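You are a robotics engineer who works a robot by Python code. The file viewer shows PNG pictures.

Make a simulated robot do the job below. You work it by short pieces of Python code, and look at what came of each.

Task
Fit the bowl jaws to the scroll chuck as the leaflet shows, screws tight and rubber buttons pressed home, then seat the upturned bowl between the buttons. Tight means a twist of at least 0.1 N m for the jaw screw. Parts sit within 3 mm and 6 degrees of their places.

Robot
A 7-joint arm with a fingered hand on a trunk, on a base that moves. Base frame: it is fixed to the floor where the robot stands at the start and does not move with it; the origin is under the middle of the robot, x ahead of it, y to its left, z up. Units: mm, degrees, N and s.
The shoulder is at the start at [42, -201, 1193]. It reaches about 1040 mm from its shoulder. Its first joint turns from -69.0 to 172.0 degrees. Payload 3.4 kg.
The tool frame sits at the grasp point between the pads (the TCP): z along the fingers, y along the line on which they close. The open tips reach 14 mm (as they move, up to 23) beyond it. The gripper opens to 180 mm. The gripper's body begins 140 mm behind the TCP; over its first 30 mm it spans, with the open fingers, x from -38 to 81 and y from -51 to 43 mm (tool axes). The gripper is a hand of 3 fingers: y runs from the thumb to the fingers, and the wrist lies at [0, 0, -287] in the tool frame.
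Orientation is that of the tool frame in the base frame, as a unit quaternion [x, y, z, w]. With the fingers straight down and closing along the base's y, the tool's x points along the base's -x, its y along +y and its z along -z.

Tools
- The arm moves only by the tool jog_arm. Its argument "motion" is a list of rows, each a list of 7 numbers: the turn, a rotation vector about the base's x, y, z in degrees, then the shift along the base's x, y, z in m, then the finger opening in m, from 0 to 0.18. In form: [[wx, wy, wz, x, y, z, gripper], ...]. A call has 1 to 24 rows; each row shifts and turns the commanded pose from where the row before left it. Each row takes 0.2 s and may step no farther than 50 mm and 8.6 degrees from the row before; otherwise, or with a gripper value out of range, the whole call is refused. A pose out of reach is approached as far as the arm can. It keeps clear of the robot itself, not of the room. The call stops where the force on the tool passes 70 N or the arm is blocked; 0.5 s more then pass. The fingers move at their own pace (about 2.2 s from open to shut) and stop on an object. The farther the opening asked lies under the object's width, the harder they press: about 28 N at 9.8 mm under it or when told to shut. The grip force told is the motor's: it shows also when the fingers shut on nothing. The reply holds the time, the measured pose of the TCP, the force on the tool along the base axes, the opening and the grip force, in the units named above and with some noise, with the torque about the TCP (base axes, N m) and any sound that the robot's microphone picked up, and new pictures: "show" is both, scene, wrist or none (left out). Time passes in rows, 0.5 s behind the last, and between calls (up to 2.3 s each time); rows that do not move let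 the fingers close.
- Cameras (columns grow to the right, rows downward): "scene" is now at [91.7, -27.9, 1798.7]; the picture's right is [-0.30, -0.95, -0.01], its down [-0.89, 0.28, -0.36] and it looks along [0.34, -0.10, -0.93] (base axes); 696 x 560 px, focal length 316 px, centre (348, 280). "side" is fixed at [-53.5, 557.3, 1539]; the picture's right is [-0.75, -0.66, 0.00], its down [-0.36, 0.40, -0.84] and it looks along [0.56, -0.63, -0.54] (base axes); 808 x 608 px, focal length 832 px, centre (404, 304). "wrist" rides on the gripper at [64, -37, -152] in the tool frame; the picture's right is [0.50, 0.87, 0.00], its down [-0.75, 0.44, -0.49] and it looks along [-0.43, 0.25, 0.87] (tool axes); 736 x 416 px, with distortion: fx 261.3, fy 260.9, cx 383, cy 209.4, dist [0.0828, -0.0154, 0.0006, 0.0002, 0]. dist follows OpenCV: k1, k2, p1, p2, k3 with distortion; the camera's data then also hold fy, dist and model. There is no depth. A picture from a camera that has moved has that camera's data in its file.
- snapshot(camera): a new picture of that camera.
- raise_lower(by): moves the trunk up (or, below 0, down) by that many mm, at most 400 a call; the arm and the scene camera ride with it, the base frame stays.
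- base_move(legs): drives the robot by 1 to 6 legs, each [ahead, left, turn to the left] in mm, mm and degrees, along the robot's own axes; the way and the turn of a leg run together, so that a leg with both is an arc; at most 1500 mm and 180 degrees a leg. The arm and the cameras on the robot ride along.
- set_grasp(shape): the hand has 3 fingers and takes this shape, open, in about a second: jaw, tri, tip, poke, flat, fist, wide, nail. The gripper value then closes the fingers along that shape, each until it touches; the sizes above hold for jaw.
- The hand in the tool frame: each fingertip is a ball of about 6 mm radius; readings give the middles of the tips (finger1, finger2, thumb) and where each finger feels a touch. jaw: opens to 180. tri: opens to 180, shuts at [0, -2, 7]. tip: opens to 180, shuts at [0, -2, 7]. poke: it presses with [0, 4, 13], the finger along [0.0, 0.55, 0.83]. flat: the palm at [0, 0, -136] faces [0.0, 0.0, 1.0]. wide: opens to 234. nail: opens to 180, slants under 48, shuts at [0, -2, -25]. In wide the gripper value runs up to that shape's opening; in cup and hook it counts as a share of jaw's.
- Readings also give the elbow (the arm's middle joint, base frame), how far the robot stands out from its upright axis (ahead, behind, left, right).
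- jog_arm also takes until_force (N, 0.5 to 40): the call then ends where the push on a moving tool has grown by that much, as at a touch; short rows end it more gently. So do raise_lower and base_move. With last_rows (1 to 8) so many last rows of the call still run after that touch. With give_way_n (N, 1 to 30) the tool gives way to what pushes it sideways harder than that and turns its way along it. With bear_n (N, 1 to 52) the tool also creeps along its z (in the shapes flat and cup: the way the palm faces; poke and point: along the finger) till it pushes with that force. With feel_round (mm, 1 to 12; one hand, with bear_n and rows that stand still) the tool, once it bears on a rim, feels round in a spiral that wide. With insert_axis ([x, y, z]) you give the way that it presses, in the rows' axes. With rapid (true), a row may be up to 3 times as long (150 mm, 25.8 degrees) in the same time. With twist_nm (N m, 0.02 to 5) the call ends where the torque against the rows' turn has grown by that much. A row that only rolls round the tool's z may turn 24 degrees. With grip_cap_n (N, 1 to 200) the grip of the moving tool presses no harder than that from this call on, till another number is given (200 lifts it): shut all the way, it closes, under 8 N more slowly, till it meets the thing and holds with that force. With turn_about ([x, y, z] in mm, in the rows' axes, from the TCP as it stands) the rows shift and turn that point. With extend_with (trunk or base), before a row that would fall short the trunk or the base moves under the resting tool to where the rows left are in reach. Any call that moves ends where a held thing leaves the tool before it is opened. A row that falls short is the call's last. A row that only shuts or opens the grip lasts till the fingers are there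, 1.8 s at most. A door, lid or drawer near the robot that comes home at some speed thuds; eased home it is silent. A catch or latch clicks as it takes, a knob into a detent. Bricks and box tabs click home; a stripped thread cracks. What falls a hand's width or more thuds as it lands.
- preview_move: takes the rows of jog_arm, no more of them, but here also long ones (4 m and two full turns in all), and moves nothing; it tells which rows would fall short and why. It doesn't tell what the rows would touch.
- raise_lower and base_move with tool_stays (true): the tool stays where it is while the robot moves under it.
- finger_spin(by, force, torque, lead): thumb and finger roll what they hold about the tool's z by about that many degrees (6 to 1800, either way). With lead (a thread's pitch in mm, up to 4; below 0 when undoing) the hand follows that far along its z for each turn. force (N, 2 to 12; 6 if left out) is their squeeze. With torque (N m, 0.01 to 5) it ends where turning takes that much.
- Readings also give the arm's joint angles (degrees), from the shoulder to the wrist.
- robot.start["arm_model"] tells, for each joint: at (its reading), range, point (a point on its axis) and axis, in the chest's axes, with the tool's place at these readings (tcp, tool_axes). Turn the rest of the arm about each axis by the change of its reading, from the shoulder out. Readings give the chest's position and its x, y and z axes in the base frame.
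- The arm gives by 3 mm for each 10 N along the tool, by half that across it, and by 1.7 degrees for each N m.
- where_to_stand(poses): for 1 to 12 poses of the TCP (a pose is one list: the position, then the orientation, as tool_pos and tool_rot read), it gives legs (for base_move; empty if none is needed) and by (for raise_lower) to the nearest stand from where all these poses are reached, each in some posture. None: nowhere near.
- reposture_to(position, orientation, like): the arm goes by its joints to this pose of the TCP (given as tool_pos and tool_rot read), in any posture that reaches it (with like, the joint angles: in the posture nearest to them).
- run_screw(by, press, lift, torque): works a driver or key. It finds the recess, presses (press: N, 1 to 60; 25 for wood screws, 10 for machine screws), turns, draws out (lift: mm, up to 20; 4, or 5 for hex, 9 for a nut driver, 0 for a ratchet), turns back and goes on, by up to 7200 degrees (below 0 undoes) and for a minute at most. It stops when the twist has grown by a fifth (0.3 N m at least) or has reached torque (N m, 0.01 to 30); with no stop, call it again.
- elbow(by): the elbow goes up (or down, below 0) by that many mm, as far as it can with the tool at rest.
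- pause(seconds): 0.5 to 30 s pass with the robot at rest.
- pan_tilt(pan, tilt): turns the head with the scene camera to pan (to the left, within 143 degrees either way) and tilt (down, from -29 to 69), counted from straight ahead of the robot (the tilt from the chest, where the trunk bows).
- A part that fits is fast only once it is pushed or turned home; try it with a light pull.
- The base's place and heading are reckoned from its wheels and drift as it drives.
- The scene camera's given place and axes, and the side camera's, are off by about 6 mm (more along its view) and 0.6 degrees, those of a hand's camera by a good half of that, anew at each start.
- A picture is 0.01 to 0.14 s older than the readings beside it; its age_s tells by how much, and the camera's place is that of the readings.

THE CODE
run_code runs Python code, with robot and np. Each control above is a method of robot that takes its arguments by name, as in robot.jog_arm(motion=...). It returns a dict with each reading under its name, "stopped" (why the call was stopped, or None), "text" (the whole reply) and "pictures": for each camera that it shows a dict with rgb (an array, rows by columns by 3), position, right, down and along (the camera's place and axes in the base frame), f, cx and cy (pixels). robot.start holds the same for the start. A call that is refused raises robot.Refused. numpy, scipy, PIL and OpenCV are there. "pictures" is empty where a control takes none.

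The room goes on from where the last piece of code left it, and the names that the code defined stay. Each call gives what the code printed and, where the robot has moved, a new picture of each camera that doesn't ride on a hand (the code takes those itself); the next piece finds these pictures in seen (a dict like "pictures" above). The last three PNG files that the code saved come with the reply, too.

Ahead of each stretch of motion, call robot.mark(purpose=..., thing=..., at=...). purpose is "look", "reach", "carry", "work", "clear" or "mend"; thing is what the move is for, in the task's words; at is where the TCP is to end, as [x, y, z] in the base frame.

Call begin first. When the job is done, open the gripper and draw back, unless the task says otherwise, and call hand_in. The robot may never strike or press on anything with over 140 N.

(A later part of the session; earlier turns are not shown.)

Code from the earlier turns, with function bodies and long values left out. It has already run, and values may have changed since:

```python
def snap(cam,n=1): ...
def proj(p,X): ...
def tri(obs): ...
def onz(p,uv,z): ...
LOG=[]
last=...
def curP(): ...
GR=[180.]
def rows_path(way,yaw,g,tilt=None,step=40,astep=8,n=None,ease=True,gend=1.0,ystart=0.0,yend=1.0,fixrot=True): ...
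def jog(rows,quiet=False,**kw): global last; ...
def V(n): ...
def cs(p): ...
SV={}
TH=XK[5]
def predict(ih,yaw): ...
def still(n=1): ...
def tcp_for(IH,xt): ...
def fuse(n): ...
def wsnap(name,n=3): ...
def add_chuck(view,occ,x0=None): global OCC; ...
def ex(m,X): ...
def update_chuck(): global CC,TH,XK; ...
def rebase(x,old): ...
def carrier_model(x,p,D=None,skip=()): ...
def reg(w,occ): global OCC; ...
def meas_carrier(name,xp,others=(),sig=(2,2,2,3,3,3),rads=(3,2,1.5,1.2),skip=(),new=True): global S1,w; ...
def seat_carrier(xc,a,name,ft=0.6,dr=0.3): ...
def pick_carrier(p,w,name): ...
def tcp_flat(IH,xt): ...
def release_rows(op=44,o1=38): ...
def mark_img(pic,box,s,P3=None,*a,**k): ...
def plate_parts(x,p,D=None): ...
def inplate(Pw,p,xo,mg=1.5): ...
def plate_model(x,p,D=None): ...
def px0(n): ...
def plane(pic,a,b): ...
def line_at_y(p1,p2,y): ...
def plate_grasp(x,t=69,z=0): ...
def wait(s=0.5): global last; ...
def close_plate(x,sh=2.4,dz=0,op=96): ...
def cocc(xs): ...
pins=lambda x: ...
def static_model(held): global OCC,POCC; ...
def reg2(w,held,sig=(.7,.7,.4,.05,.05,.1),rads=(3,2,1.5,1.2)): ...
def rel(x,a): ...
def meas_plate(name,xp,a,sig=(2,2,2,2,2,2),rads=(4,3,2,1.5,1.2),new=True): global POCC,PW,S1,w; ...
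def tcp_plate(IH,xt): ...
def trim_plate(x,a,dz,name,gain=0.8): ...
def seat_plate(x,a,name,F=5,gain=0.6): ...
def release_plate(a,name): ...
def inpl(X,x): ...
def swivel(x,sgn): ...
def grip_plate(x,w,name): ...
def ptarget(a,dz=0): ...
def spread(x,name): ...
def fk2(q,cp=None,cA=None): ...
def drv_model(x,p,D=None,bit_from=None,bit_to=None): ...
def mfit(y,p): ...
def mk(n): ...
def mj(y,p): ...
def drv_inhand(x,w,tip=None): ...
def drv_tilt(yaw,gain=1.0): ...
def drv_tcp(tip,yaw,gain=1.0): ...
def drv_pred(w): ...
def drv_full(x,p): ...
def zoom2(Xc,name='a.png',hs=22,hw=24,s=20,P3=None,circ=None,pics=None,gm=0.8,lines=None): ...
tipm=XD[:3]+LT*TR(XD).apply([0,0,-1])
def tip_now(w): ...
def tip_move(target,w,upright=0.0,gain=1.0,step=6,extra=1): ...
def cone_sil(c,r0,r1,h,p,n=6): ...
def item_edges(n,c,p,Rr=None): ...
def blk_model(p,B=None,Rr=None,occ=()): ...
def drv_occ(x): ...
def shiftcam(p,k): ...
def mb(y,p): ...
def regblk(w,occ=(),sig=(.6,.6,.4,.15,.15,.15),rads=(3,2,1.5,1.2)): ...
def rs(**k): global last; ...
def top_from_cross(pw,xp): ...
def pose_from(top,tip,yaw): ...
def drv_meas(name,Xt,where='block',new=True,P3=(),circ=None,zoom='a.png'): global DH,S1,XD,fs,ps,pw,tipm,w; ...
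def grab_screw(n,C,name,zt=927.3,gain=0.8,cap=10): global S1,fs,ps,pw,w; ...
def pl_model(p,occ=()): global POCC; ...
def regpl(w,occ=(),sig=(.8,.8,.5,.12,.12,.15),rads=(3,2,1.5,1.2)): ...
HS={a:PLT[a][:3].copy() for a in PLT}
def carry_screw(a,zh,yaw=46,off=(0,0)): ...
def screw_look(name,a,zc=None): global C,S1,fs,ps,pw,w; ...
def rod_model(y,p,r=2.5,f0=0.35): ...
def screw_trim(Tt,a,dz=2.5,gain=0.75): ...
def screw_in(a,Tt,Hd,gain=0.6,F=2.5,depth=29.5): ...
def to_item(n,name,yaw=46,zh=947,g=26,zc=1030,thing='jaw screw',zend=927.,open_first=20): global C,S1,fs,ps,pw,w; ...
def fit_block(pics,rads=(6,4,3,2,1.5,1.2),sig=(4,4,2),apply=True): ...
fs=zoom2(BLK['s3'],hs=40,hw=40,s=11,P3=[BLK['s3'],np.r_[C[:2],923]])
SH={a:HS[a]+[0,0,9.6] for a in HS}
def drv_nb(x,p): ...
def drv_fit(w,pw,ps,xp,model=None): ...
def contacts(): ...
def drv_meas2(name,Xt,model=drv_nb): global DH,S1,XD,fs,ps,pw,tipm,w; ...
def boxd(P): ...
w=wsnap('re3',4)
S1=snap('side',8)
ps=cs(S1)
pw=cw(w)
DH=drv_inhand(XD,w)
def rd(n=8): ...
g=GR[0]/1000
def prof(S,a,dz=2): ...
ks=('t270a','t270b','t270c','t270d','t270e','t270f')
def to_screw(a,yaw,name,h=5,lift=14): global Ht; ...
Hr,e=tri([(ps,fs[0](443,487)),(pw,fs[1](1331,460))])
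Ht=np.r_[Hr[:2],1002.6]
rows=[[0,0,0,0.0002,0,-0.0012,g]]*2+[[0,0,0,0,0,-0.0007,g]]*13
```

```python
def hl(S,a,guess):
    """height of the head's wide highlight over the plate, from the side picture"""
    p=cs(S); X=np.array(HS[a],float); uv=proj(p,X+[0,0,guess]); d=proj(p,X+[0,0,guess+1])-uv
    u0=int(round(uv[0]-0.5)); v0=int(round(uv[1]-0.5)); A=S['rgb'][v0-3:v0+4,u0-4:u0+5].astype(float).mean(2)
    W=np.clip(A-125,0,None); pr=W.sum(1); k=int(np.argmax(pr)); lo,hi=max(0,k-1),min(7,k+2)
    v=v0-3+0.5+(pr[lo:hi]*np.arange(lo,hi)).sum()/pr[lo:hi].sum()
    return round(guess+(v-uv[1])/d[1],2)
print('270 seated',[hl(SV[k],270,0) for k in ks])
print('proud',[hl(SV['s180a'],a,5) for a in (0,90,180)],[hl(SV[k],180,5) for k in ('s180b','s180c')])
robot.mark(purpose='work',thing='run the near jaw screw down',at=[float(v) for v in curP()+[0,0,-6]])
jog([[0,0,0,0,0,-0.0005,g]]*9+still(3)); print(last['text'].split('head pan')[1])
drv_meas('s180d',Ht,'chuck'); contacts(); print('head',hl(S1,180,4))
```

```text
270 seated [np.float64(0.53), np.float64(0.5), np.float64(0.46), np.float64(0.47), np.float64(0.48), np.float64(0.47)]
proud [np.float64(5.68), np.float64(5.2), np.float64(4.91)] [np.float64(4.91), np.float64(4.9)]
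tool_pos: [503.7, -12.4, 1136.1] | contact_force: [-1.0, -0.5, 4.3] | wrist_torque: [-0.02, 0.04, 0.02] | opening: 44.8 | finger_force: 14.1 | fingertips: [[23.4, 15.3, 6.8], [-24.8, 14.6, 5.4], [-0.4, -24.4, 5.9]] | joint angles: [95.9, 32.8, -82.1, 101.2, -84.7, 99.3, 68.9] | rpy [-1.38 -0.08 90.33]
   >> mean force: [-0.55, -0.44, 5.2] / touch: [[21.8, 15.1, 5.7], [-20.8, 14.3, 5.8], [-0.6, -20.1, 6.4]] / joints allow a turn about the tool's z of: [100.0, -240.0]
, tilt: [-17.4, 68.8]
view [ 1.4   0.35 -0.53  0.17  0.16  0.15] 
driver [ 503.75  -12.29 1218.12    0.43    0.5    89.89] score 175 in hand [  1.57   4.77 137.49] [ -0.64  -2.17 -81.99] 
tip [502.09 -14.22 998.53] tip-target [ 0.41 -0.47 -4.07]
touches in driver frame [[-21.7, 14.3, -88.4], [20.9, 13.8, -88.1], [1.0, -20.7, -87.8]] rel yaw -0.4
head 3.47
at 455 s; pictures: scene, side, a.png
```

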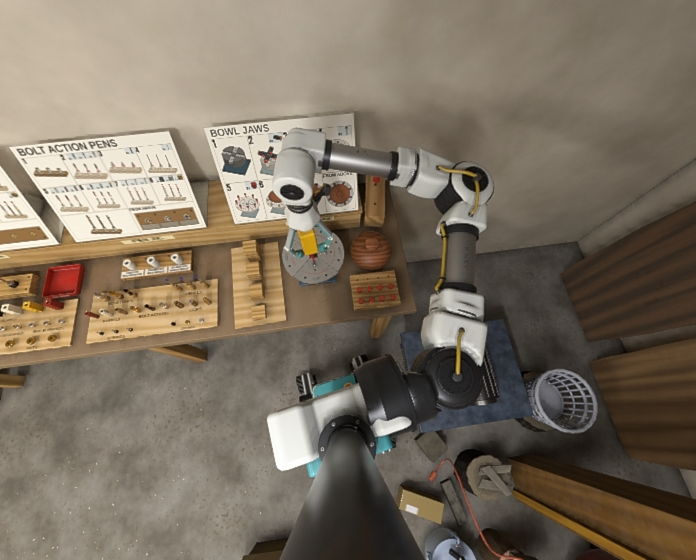

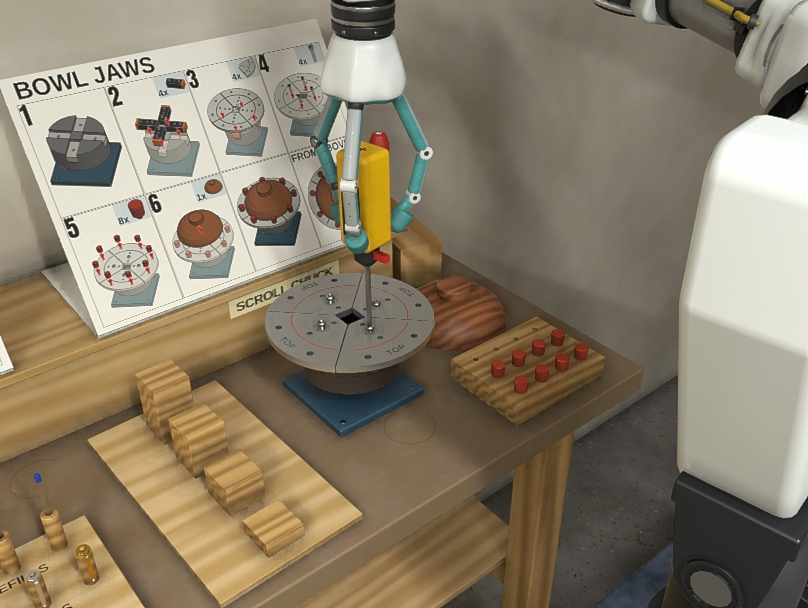

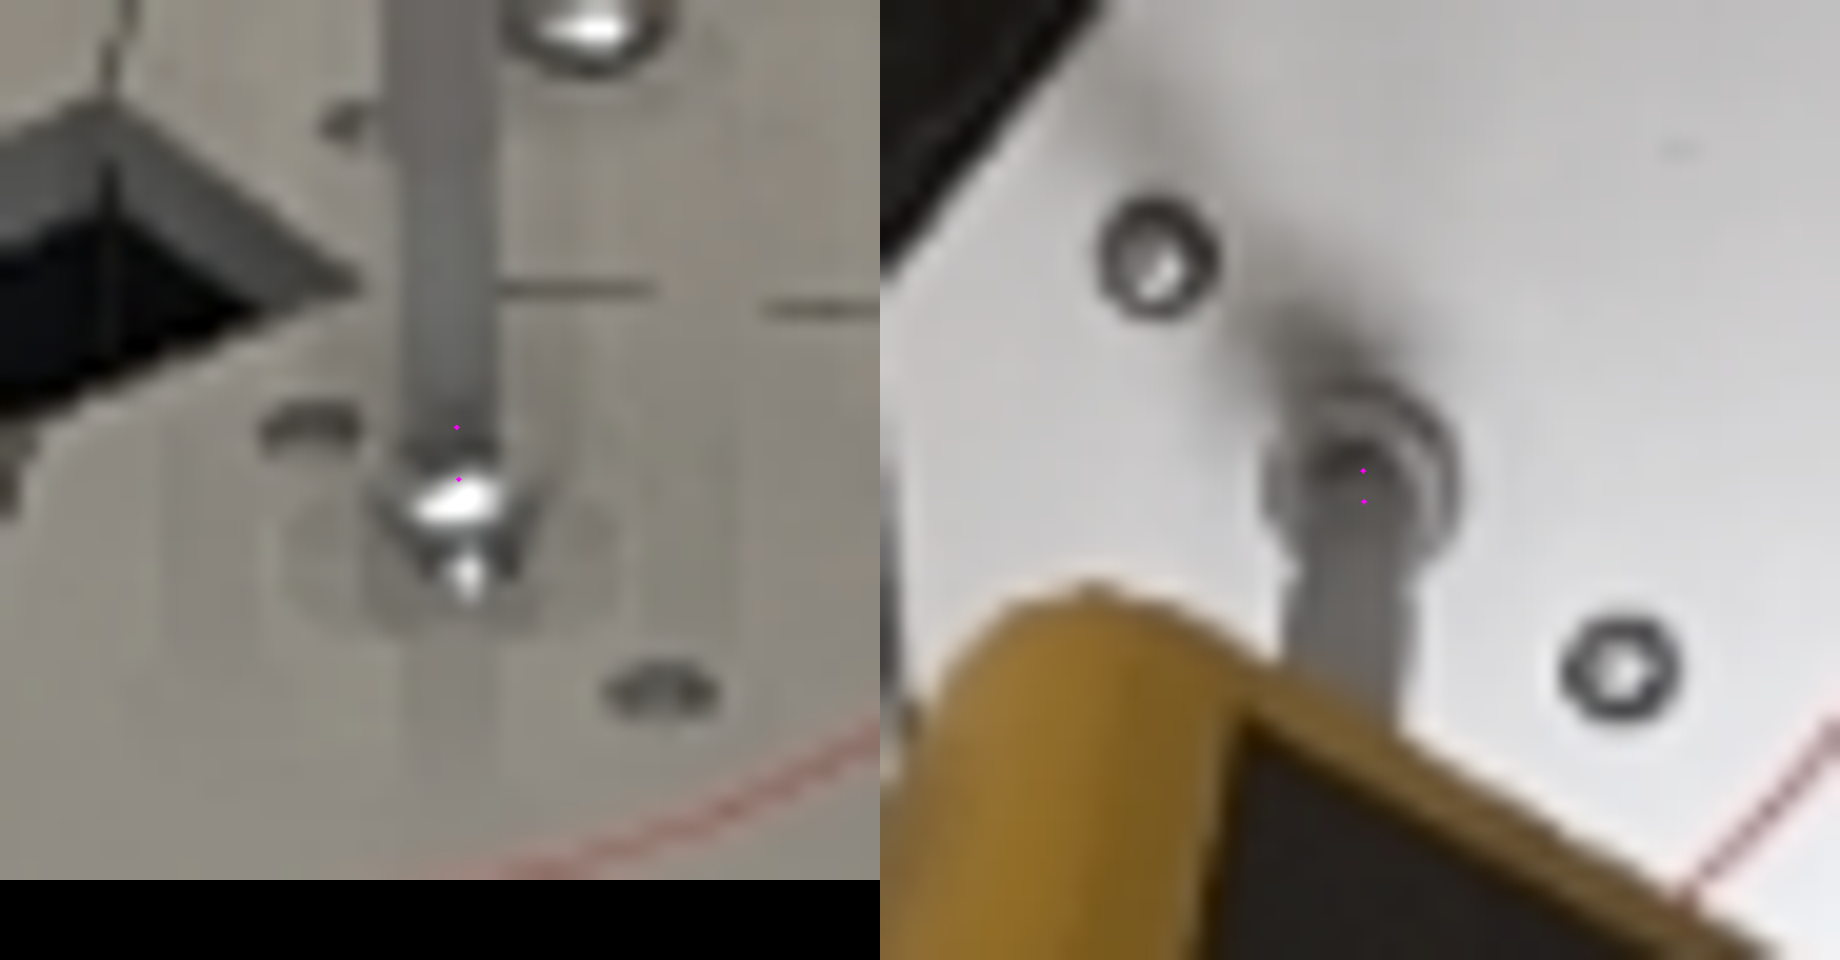

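```python
def feed(d,a,name,guess,step=0.5,ns=2,dxy=(0,0)):
    global w,S1,ps
    n=max(1,int(np.ceil(d/step)))
    jog([[0,0,0,dxy[0]/n/1000,dxy[1]/n/1000,-d/n/1000,g]]*n+still(ns)); t=last['text'].split('head pan')[1].split('\n',1); print(t[1] if len(t)>1 else '')
    S1=snap('side',8); SV[name]=S1; ps=cs(S1); h=hl(S1,a,guess); print('head',h); return h
h=feed(2.2,180,'s180e',1.5,ns=3)
drv_meas('s180e',Ht,'chuck'); contacts(); print(hl(S1,180,1.5))
```

```text
tool_pos: [502.1, -13.6, 1133.6] | contact_force: [-0.4, 0.4, 4.4] | wrist_torque: [0.03, 0.0, 0.0] | opening: 44.8 | finger_force: 13.8 | fingertips: [[23.4, 15.3, 6.8], [-24.8, 14.6, 5.4], [-0.4, -24.4, 5.9]] | joint angles: [95.7, 33.1, -82.1, 101.6, -84.9, 99.1, 68.9] | rpy [-1.46 -0.16 90.33]
   >> mean force: [-0.34, 0.12, 4.43] / touch: [[20.8, 15.4, 6.6], [-21.2, 15.7, 7.0], [0.3, -19.9, 5.4]] / joints allow a turn about the tool's z of: [100.0, -240.0]

head 1.52
view [ 1.83 -0.11 -1.29  0.05  0.15  0.19] 
driver [ 502.33  -14.27 1215.19    0.08   -0.09   90.  ] score 174 in hand [  0.82   3.61 138.15] [  0.55  -2.3  -81.37] 
tip [502.01 -13.94 995.59] tip-target [ 0.32 -0.19 -7.01]
touches in driver frame [[-20.2, 15.2, -88.4], [21.8, 15.7, -88.8], [0.5, -19.9, -86.3]] rel yaw -0.3
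0.59
at 464 s; pictures: scene, side, a.png
```

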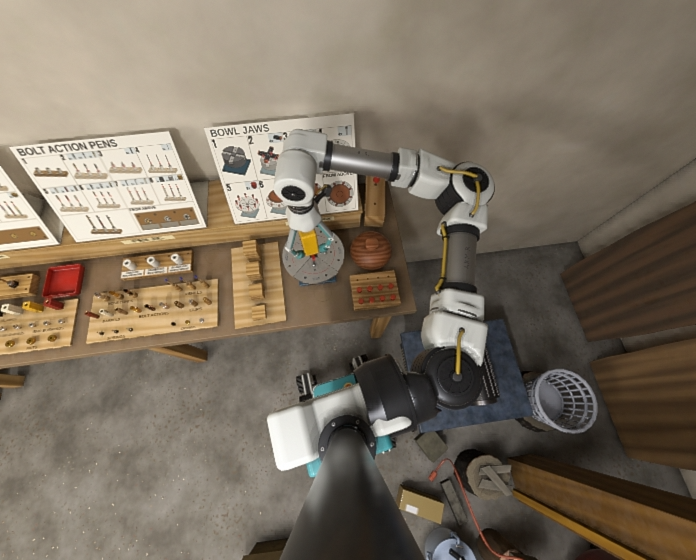

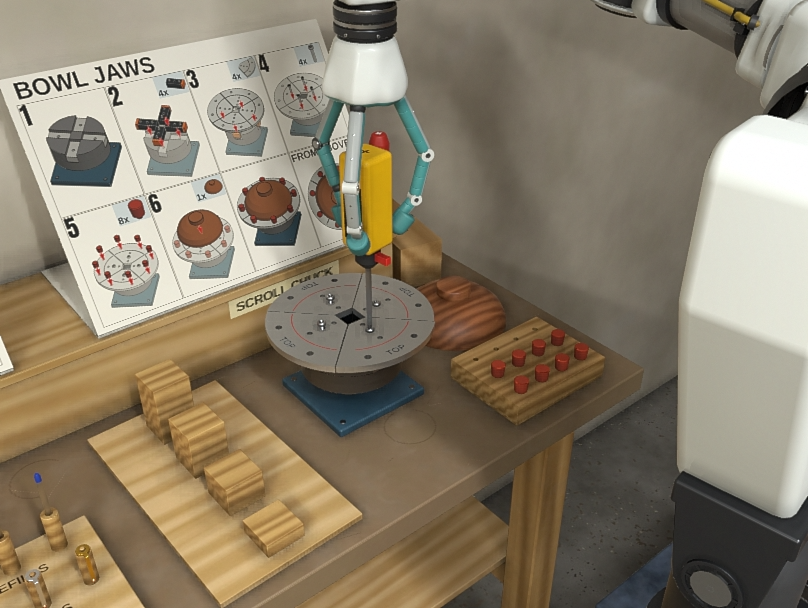

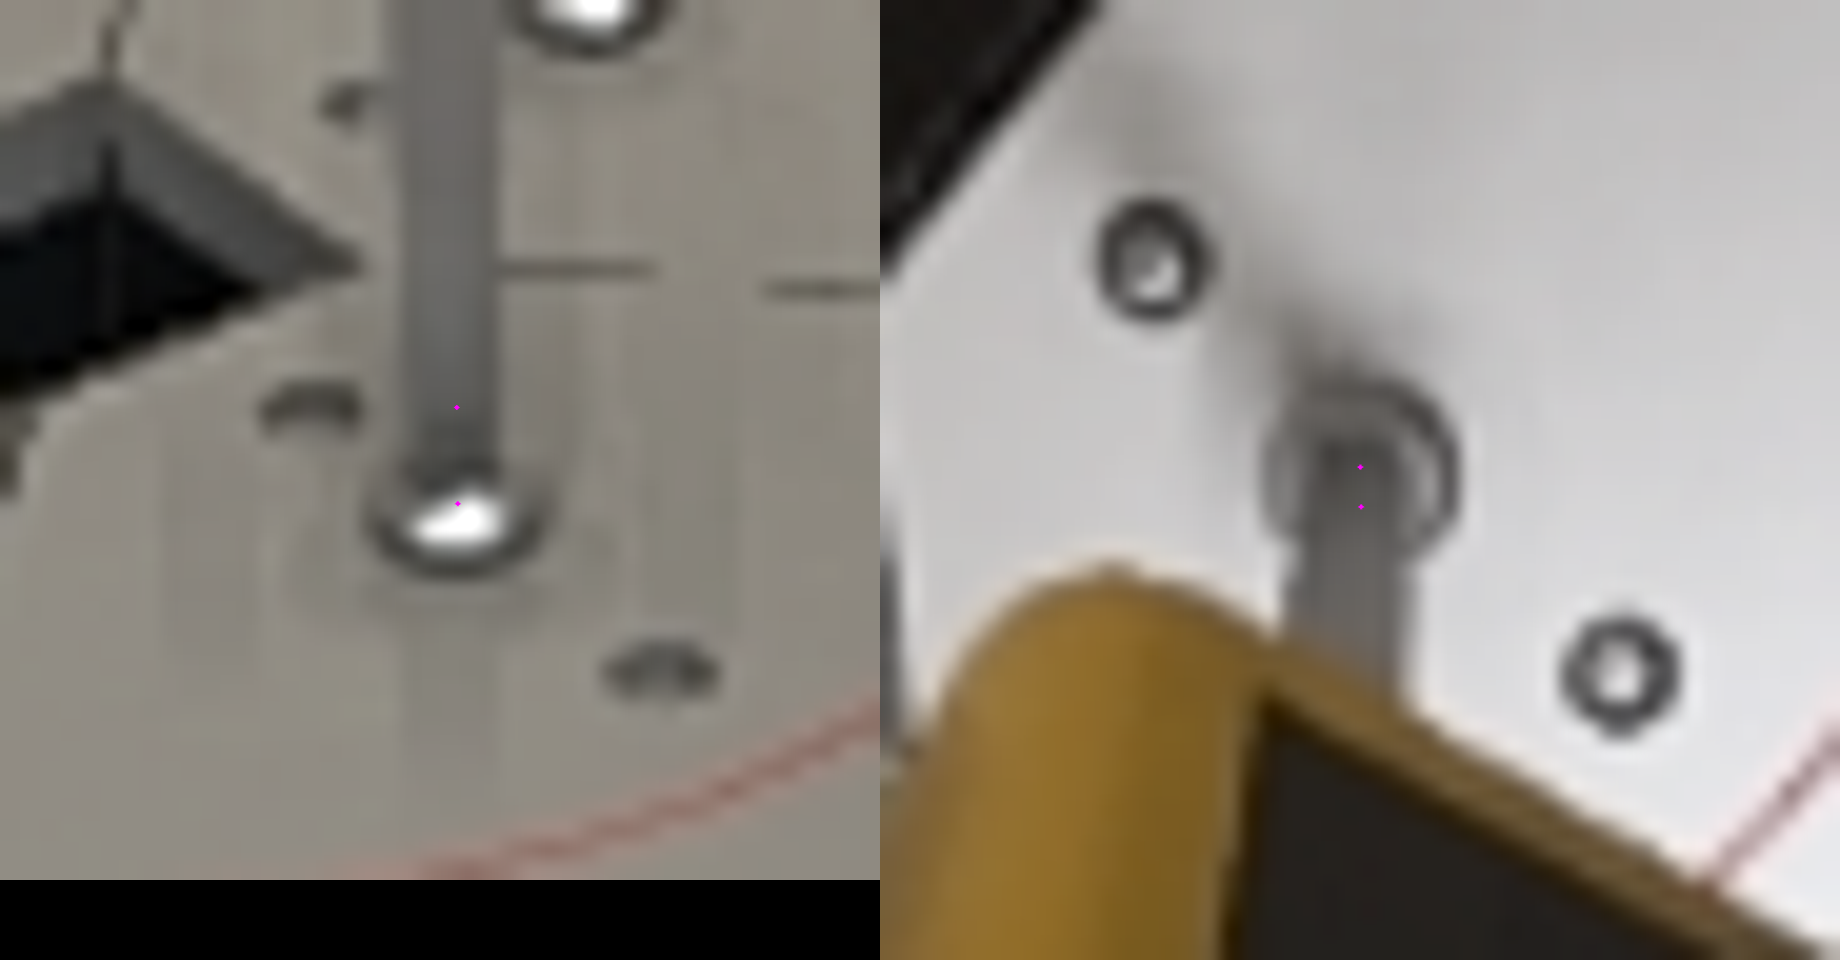

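```python
S1=snap('side',3); print(hl(S1,180,1))
SH[90]=np.array([547.37,18.43,1002.6]); SH[0]=np.array([579.68,-26.91,1002.5])
DH['tip']=np.array([0.9,4.2,138.1]); DH['top']=np.array([0.6,-2.5,-81.4]); DH['ax']=(DH['tip']-DH['top'])/np.linalg.norm(DH['tip']-DH['top'])
to_screw(90,90,'s90a',lift=18); print('180 head',hl(S1,180,1))
```

```text
-0.04
tool_pos: [548.5, 20.3, 1142.9] | contact_force: [0.4, -0.3, -2.9] | wrist_torque: [0.01, -0.01, 0.02] | opening: 44.6 | finger_force: 13.9 | fingertips: [[23.4, 15.3, 6.8], [-24.8, 14.6, 5.4], [-0.4, -24.4, 5.9]] | joint angles: [96.6, 26.2, -82.5, 90.5, -86.2, 99.4, 65.1] | rpy [-1.7   0.08 89.67]
   >> touch: [[21.1, 14.3, 5.9], [-20.3, 15.3, 5.8], [-0.1, -20.2, 5.9]] / joints allow a turn about the tool's z of: [110.0, -230.0]
view [ 0.77  0.51 -0.79  0.01 -0.1   0.11] 
driver [ 548.78   19.62 1223.87    0.25    0.22   89.56] score 172 in hand [  0.94   4.78 138.54] [  0.37  -2.72 -80.93] 
tip [ 547.8    18.77 1004.27] tip-target [0.43 0.34 1.67]
touches in driver frame [[-20.5, 14.0, -87.4], [20.9, 15.1, -87.2], [0.7, -20.4, -86.2]] rel yaw -0.1
180 head -0.0
at 467 s; pictures: scene, side, a.png
```

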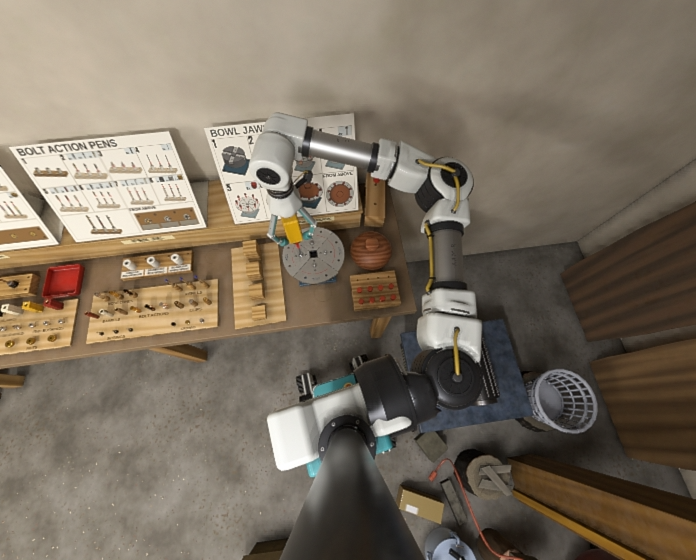

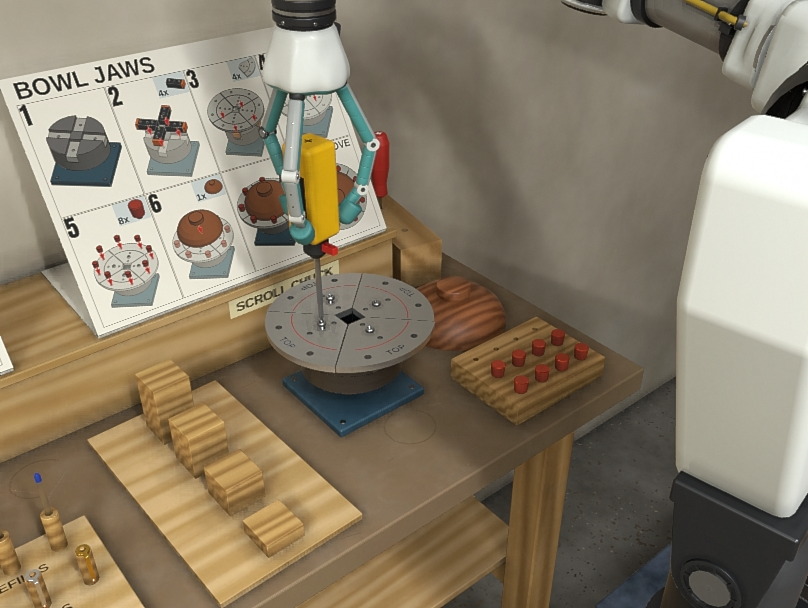

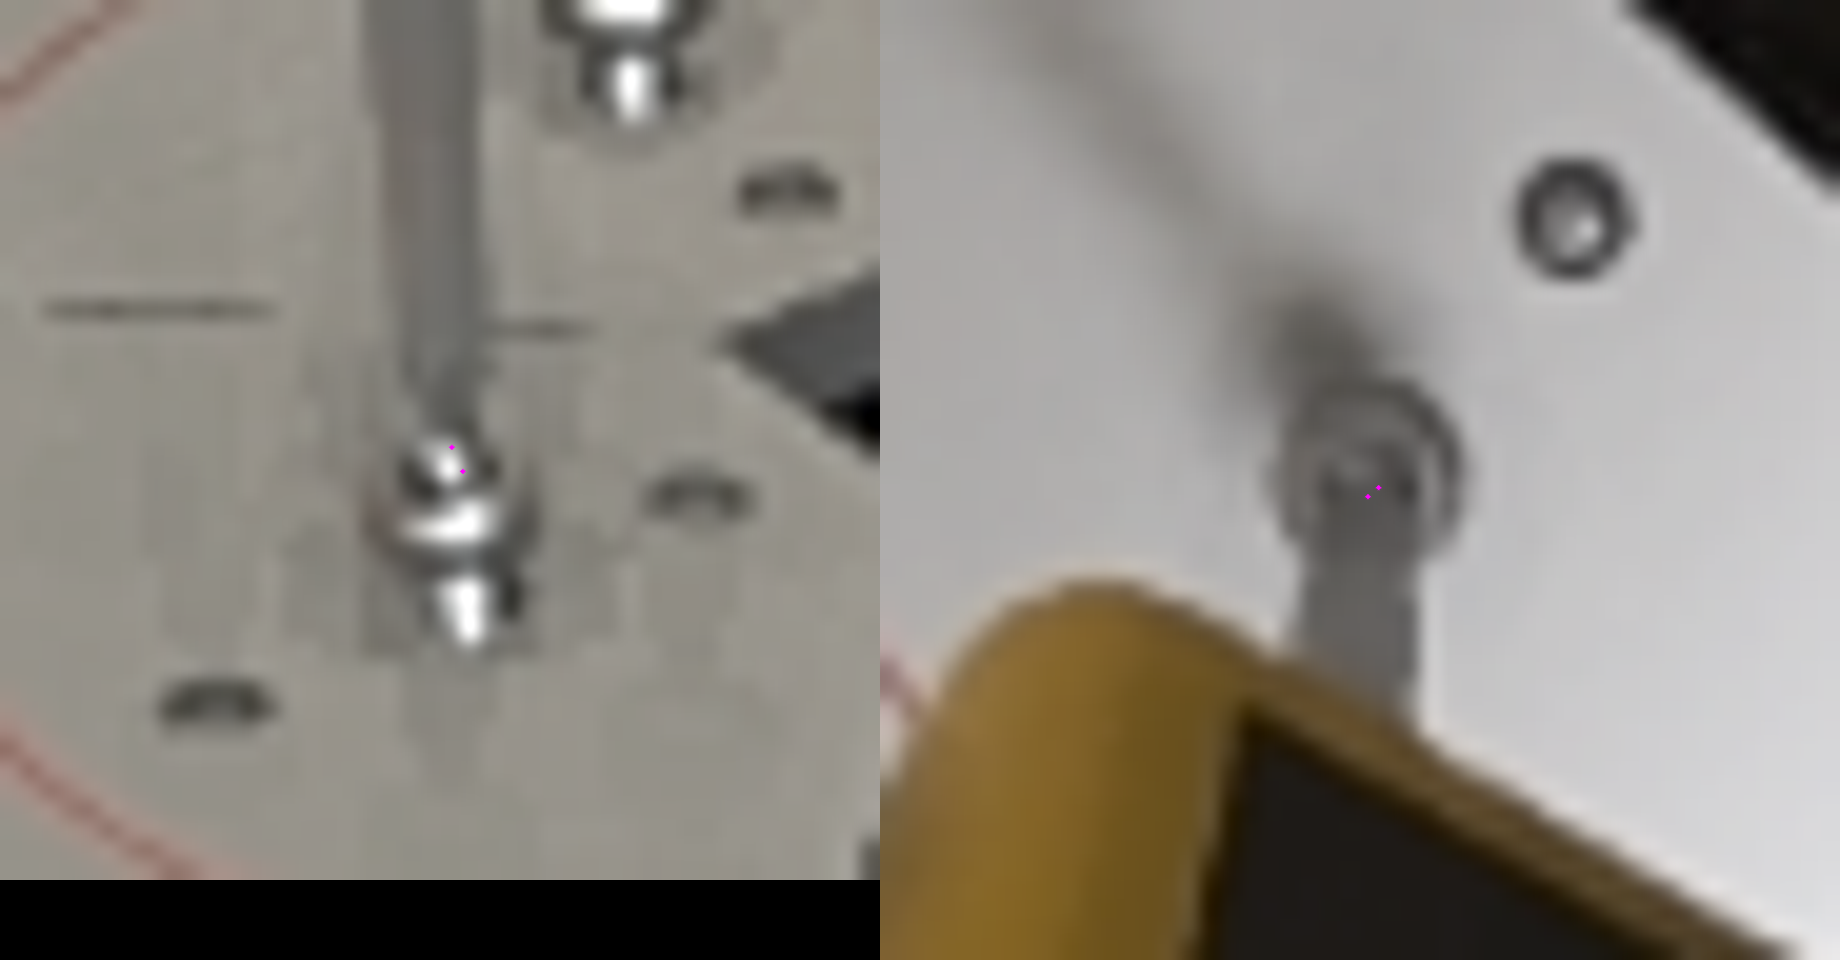

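```python
r=robot.snapshot(camera='side'); print({k:v for k,v in r.items() if k!='pictures'}); print({k:v for k,v in r['pictures']['side'].items() if k!='rgb'})
for l in LOG[-7:]: print(l['clock'],l['tool_pos'],l['contact_force'],l.get('mean force'),l['wrist_torque'])
```

```text
{'stopped': None, 'text': 'taken', 'taken': ''}
{'position': array([ -53.5,  557.3, 1539. ]), 'right': array([-0.75, -0.66,  0.  ]), 'down': array([-0.36,  0.4 , -0.84]), 'along': array([ 0.56, -0.63, -0.54]), 'f': 832.1, 'cx': 404.0, 'cy': 304.0, 'age_s': 0.073}
438.6 [533.4, -61.9, 1131.6] [0.2, -0.6, 1.8] None [-0.02, 0.03, 0.05]
445.5 [501.2, -15.4, 1145.3] [-0.5, -0.1, -3.4] None [-0.01, -0.02, 0.01]
446.2 [501.7, -12.9, 1144.5] [0.7, 0.1, -2.8] None [-0.05, -0.05, 0.01]
449.1 [501.5, -12.5, 1138.5] [-0.5, -0.6, -1.4] None [-0.02, -0.01, 0.0]
451.6 [503.7, -12.4, 1136.1] [-1.0, -0.5, 4.3] [-0.55, -0.44, 5.2] [-0.02, 0.04, 0.02]
458.9 [502.1, -13.6, 1133.6] [-0.4, 0.4, 4.4] [-0.34, 0.12, 4.43] [0.03, 0.0, 0.0]
467.1 [548.5, 20.3, 1142.9] [0.4, -0.3, -2.9] None [0.01, -0.01, 0.02]
at 467 s; pictures: none, as the robot has not moved
```

```python
print(list(SV.keys())[-40:])
def darkc(S,X,r=4):
    p=cs(S); uv=proj(p,np.array(X,float)); u0=int(round(uv[0]-.5)); v0=int(round(uv[1]-.5))
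    A=S['rgb'][v0-2:v0+3,u0-r:u0+r+1].astype(float).mean(2); bg=np.percentile(A,80); W=np.clip(bg-A-6,0,None)
    vv,uu=np.mgrid[v0-2:v0+3,u0-r:u0+r+1]+.5
    return np.array([(W*uu).sum(),(W*vv).sum()])/W.sum()-uv
S=SV['t270a']
for a in (0,90,180,270):
    an=np.radians(TH+a); e=np.array([np.cos(an),np.sin(an),0]); o=[darkc(S,np.array(HS[a])+s*16*e) for s in(1,-1)]
    print(a,np.round(o,2).tolist(),np.mean(o,0).round(2), 'hl',hl(S,a,0 if a==270 else 5))
for k in list(SV.keys())[-40:]:
    try: print(k,hl(SV[k],270,5),end='; ')
    except Exception as ex: pass
```

```text
['g9', 'g10', 'g11', 'g12', 'g13', 'g14', 'g15', 'g16', 'g17', 'g18', 'g19', 'g20', 'g21', 'g22', 'g23', 'g24', 'g25', 'h0', 'h1', 'h2', 'h3', 'h4', 'h5', 'h8', 'h9', 'h10', 'h11', 'h12', 't270a', 't270b', 't270c', 't270d', 't270e', 't270f', 's180a', 's180b', 's180c', 's180d', 's180e', 's90a']
0 [[0.3, -0.19], [-0.0, -0.1]] [ 0.15 -0.15] hl 5.7
90 [[-1.21, 0.46], [0.12, -0.13]] [-0.55  0.17] hl 5.2
180 [[1.27, 0.84], [1.0, 0.14]] [1.13 0.49] hl 4.91
270 [[1.34, -0.47], [-0.13, -0.09]] [ 0.6  -0.28] hl 0.53
g9 2.84; g10 2.9; g11 3.16; g12 3.03; g13 3.03; g14 2.8; g15 2.86; g16 2.79; g17 8.93; g18 7.48; g19 6.04; g20 6.07; g21 6.07; code167:6: RuntimeWarning: invalid value encountered in scalar divide
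  v=v0-3+0.5+(pr[lo:hi]*np.arange(lo,hi)).sum()/pr[lo:hi].sum()
g22 nan; g23 nan; g24 nan; g25 8.93; h0 6.07; h1 6.06; h2 6.06; h3 6.06; h4 6.06; h5 0.5; h8 0.57; h9 0.56; h10 0.56; h11 0.56; h12 0.56; t270a 0.55; t270b 0.52; t270c 0.47; t270d 0.48; t270e 0.5; t270f 0.49; s180a 0.55; s180b 0.56; s180c 0.57; s180d 0.57; s180e 0.57; s90a 0.56;
at 467 s; pictures: none, as the robot has not moved
```

```python
def seat(a,name,dxy=(0,0)):
    robot.mark(purpose='reach',thing='recess of the jaw screw',at=[float(v) for v in curP()+(Ht+[0,0,-3]-tipm)])
    n0=max(0,int((tipm[2]-Ht[2])/1.2))
    rows=[[0,0,0,dxy[0]/2000,dxy[1]/2000,-0.0008,g]]*2+[[0,0,0,0,0,-0.0012,g]]*max(0,n0-1)+[[0,0,0,0,0,-0.0007,g]]*9
    jog(rows,until_force=5,quiet=True); print(last['stopped'],last['contact_force'])
    drv_meas(name,Ht,'chuck')
    return np.linalg.norm((tipm-Ht)[:2])<1.5 and tipm[2]-Ht[2]<-1.2
def rundown(a,stop,name):
    global S1
    robot.mark(purpose='work',thing='run the jaw screw down',at=[float(v) for v in curP()+[0,0,-6]])
    h=hl(S1,a,5); hs_=[h]
    jog([[0,0,0,0,0,-0.0005,g]]*9+[[0,0,0,0,0,-0.00007,g]]*15,quiet=True); S1=snap('side',1); h=hl(S1,a,h-1.5); print(last['clock'],last['contact_force'],last['wrist_torque'],h)
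    if h>hs_[0]-0.6: print('motor did not start'); return False
    jog([[0,0,0,0,0,-0.00008,g]]*20,quiet=True); S1=snap('side',1); h=hl(S1,a,h-1.5); print(last['clock'],last['contact_force'],last['wrist_torque'],h)
    for i in range(60):
        if h<stop: break
        S1=snap('side',1); h=hl(S1,a,h); hs_.append(h)
        if len(hs_)>9 and hs_[-9]-h<0.1: print('stopped moving'); break
    print(hs_); return True
ok=seat(90,'s90b',(-0.1,0.0))
print(ok)
if ok and rundown(90,0.65,'s90'):
    to_screw(0,90,'s0a',lift=17,h=6); print('90 head',hl(S1,90,1))
```

```text
stopped in row 11: the force on the tool changed by as much as was asked; the commanded pose now lies on the row's line, as far along as the tool got [-0.3, -0.4, -1.3]
view [ 0.15 -0.21 -0.69 -0.03 -0.14  0.12] 
driver [ 546.15   19.64 1220.     -0.48    0.21   89.67] score 169 in hand [  1.66   3.75 138.05] [  0.54  -1.56 -81.48] 
tip [ 547.98   18.84 1000.41] tip-target [ 0.61  0.41 -2.19]
True
474.9 [-0.7, 0.4, 4.7] [-0.03, 0.0, 0.02] 2.61
479.9 [-0.3, -0.3, 2.9] [-0.02, 0.02, 0.01] 0.17
[np.float64(5.13)]
tool_pos: [581.4, -26.4, 1142.6] | contact_force: [-0.5, 0.0, -2.1] | wrist_torque: [0.03, 0.02, 0.04] | opening: 45.6 | finger_force: 13.8 | fingertips: [[24.1, 16.4, 6.4], [-24.8, 14.6, 5.4], [-0.4, -24.4, 5.9]] | joint angles: [96.3, 30.7, -82.3, 87.2, -86.9, 99.9, 57.3] | rpy [-1.62 -0.33 89.84]
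   >> touch: [[21.0, 15.5, 6.5], [-20.9, 14.8, 5.8], [0.4, -19.6, 5.7]] / joints allow a turn about the tool's z of: [110.0, -220.0]
view [-1.14 -0.11 -0.43 -0.   -0.05  0.28] 
driver [ 578.32  -27.58 1225.03   -0.5    -0.24   89.54] score 168 in hand [  1.15   5.14 137.6 ] [  0.79   0.85 -81.96] 
tip [ 580.24  -26.69 1005.44] tip-target [0.56 0.22 2.94]
touches in driver frame [[-20.1, 12.8, -88.8], [21.8, 12.3, -88.0], [0.6, -22.2, -87.2]] rel yaw -0.3
90 head 0.43
at 483 s; pictures: scene, side, a.png
```

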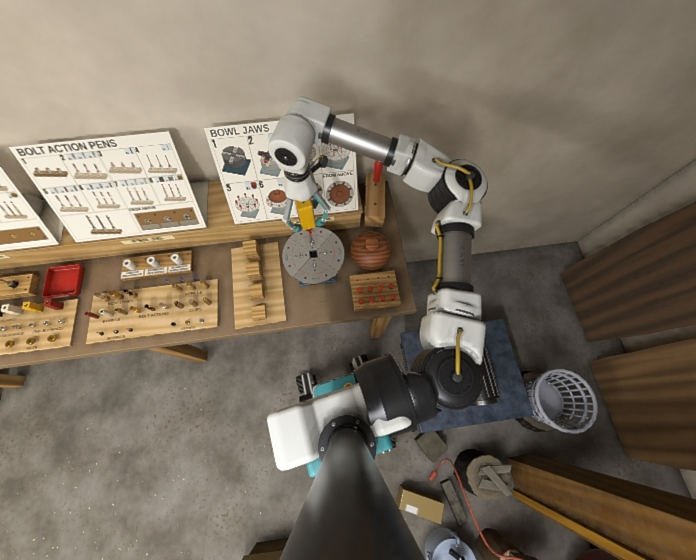

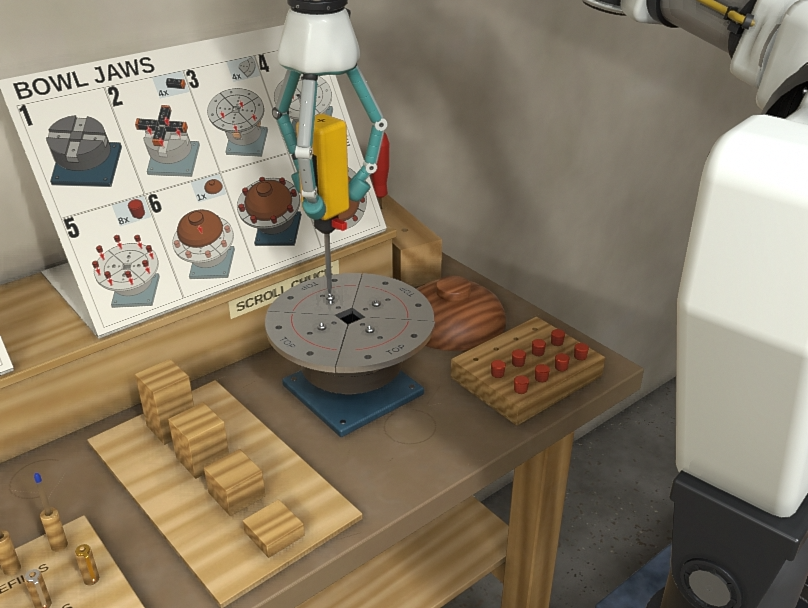

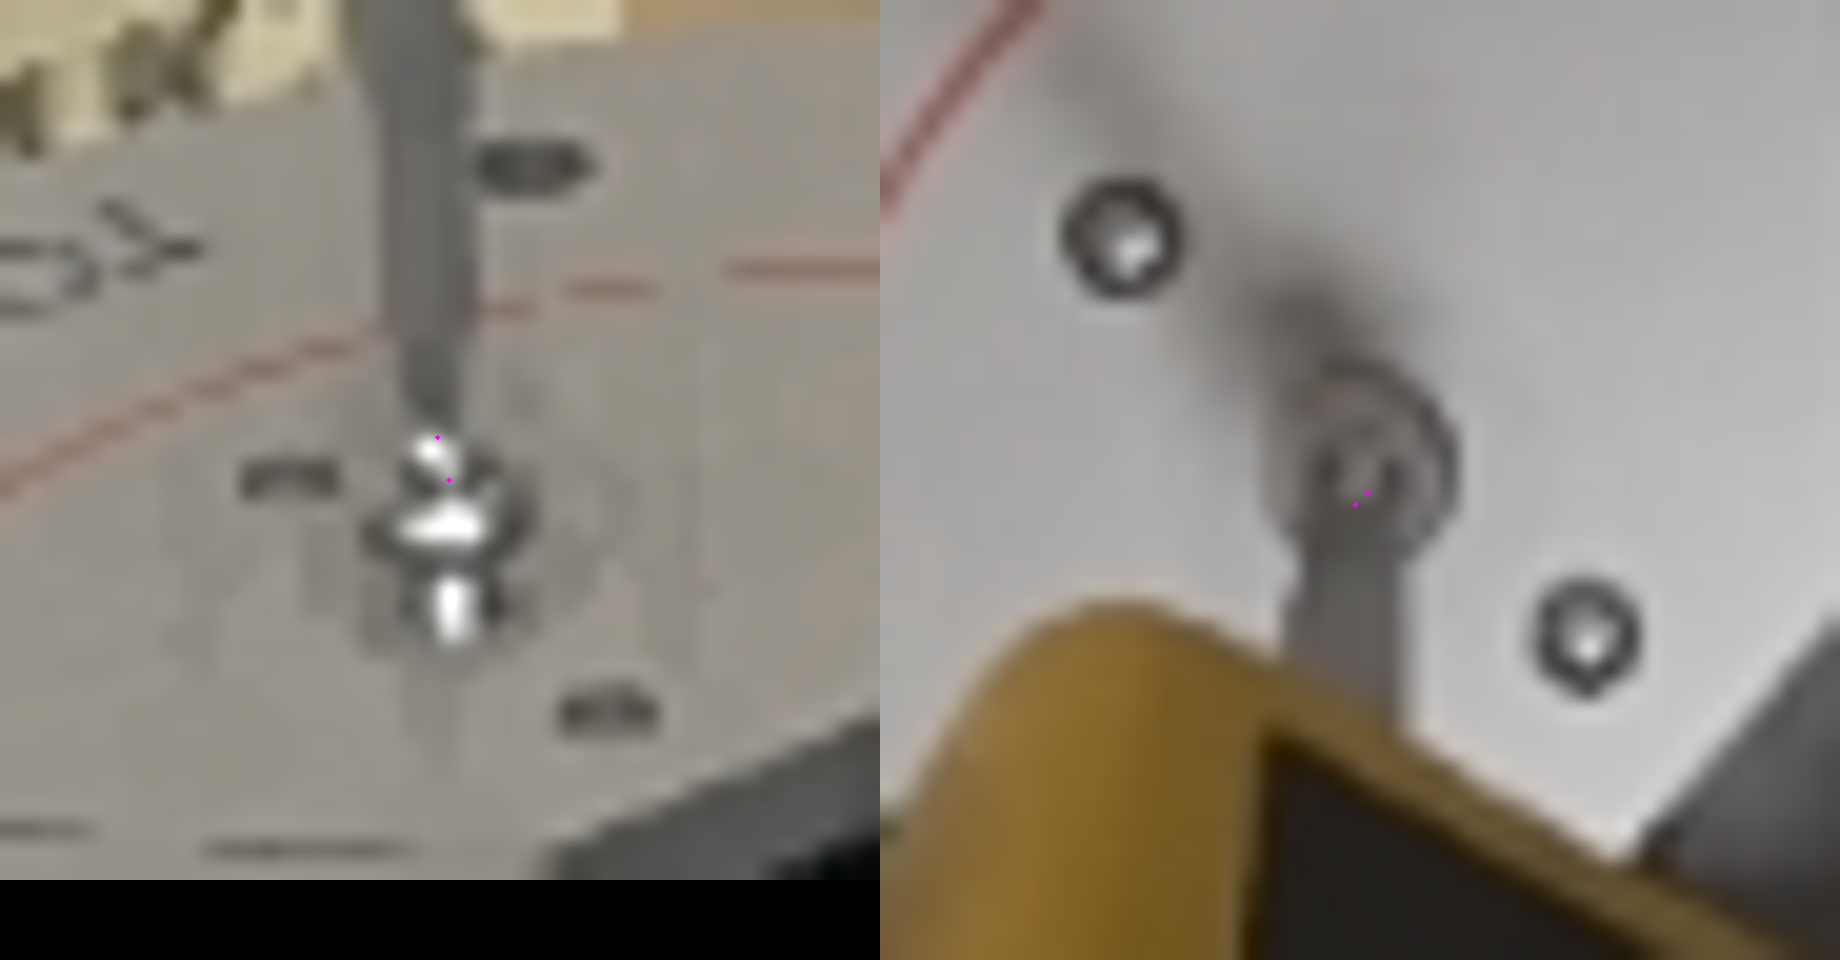

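```python
ok=seat(0,'s0b',(-0.3,0.0)); print(ok)
if ok:
    robot.mark(purpose='work',thing='run the far jaw screw down and tight',at=[float(v) for v in curP()+[0,0,-6]])
    h=hl(S1,0,5); print(h)
    def rep():
        global S1,h
        S1=snap('side',1); h=hl(S1,0,h-0.8); print(last['clock'],last['stopped'],last['contact_force'],last['wrist_torque'],last['fingertips'],h, last['text'].split('head pan')[1].split('\n')[1:])
    jog([[0,0,0,0,0,-0.0005,g]]*9+[[0,0,0,0,0,-0.00009,g]]*15,quiet=True); h-=1.6; rep()
    if h<4.6:
        jog([[0,0,0,0,0,-0.00014,g]]*6,quiet=True); rep()
        jog([[0,0,-0.25,0,0,-0.0001,g]]*16+[[0,0,-0.25,0,0,0,g]]*6,quiet=True,twist_nm=0.12); h-=0.5; rep()
        drv_meas('s0c',Ht,'chuck'); contacts(); print(hl(S1,0,0.5))
```

```text
stopped in row 12: the force on the tool changed by as much as was asked; the commanded pose now lies on the row's line, as far along as the tool got [1.0, 0.0, -0.6]
view [-0.   -0.18 -0.02 -0.02 -0.14  0.24] 
driver [ 576.85  -25.66 1219.88   -1.04    0.49   89.43] score 168 in hand [  2.62   2.75 137.39] [  0.1    0.51 -82.18] 
tip [ 580.81  -27.57 1000.33] tip-target [ 1.13 -0.66 -2.17]
True
5.7
490.7 None [-0.2, -0.7, 5.2] [-0.05, 0.06, -0.03] [[24.1, 16.4, 6.4], [-24.4, 15.1, 5.7], [-0.4, -24.4, 5.9]] 3.77 []
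492.4 None [0.2, -0.1, 2.7] [-0.02, 0.04, 0.01] [[24.6, 15.6, 5.8], [-25.5, 15.4, 6.0], [-0.4, -24.4, 5.9]] 3.1 []
497.5 None [-0.6, -0.2, 2.6] [0.0, 0.02, 0.01] [[24.6, 15.6, 5.8], [-25.5, 15.4, 6.0], [-0.4, -24.4, 5.9]] 1.04 []
view [ 0.24 -0.33 -0.46 -0.03 -0.12  0.17] 
driver [ 576.79  -25.57 1214.33   -1.02    0.33   84.69] score 161 in hand [  2.37   1.68 137.17] [ -0.06   0.35 -82.41] 
tip [580.56 -27.17 994.77] tip-target [ 0.88 -0.26 -7.73]
touches in driver frame [[-20.1, 13.9, -88.4], [21.7, 14.7, -88.1], [0.5, -19.9, -88.3]] rel yaw -0.1
0.43
at 501 s; pictures: scene, side, a.png
```

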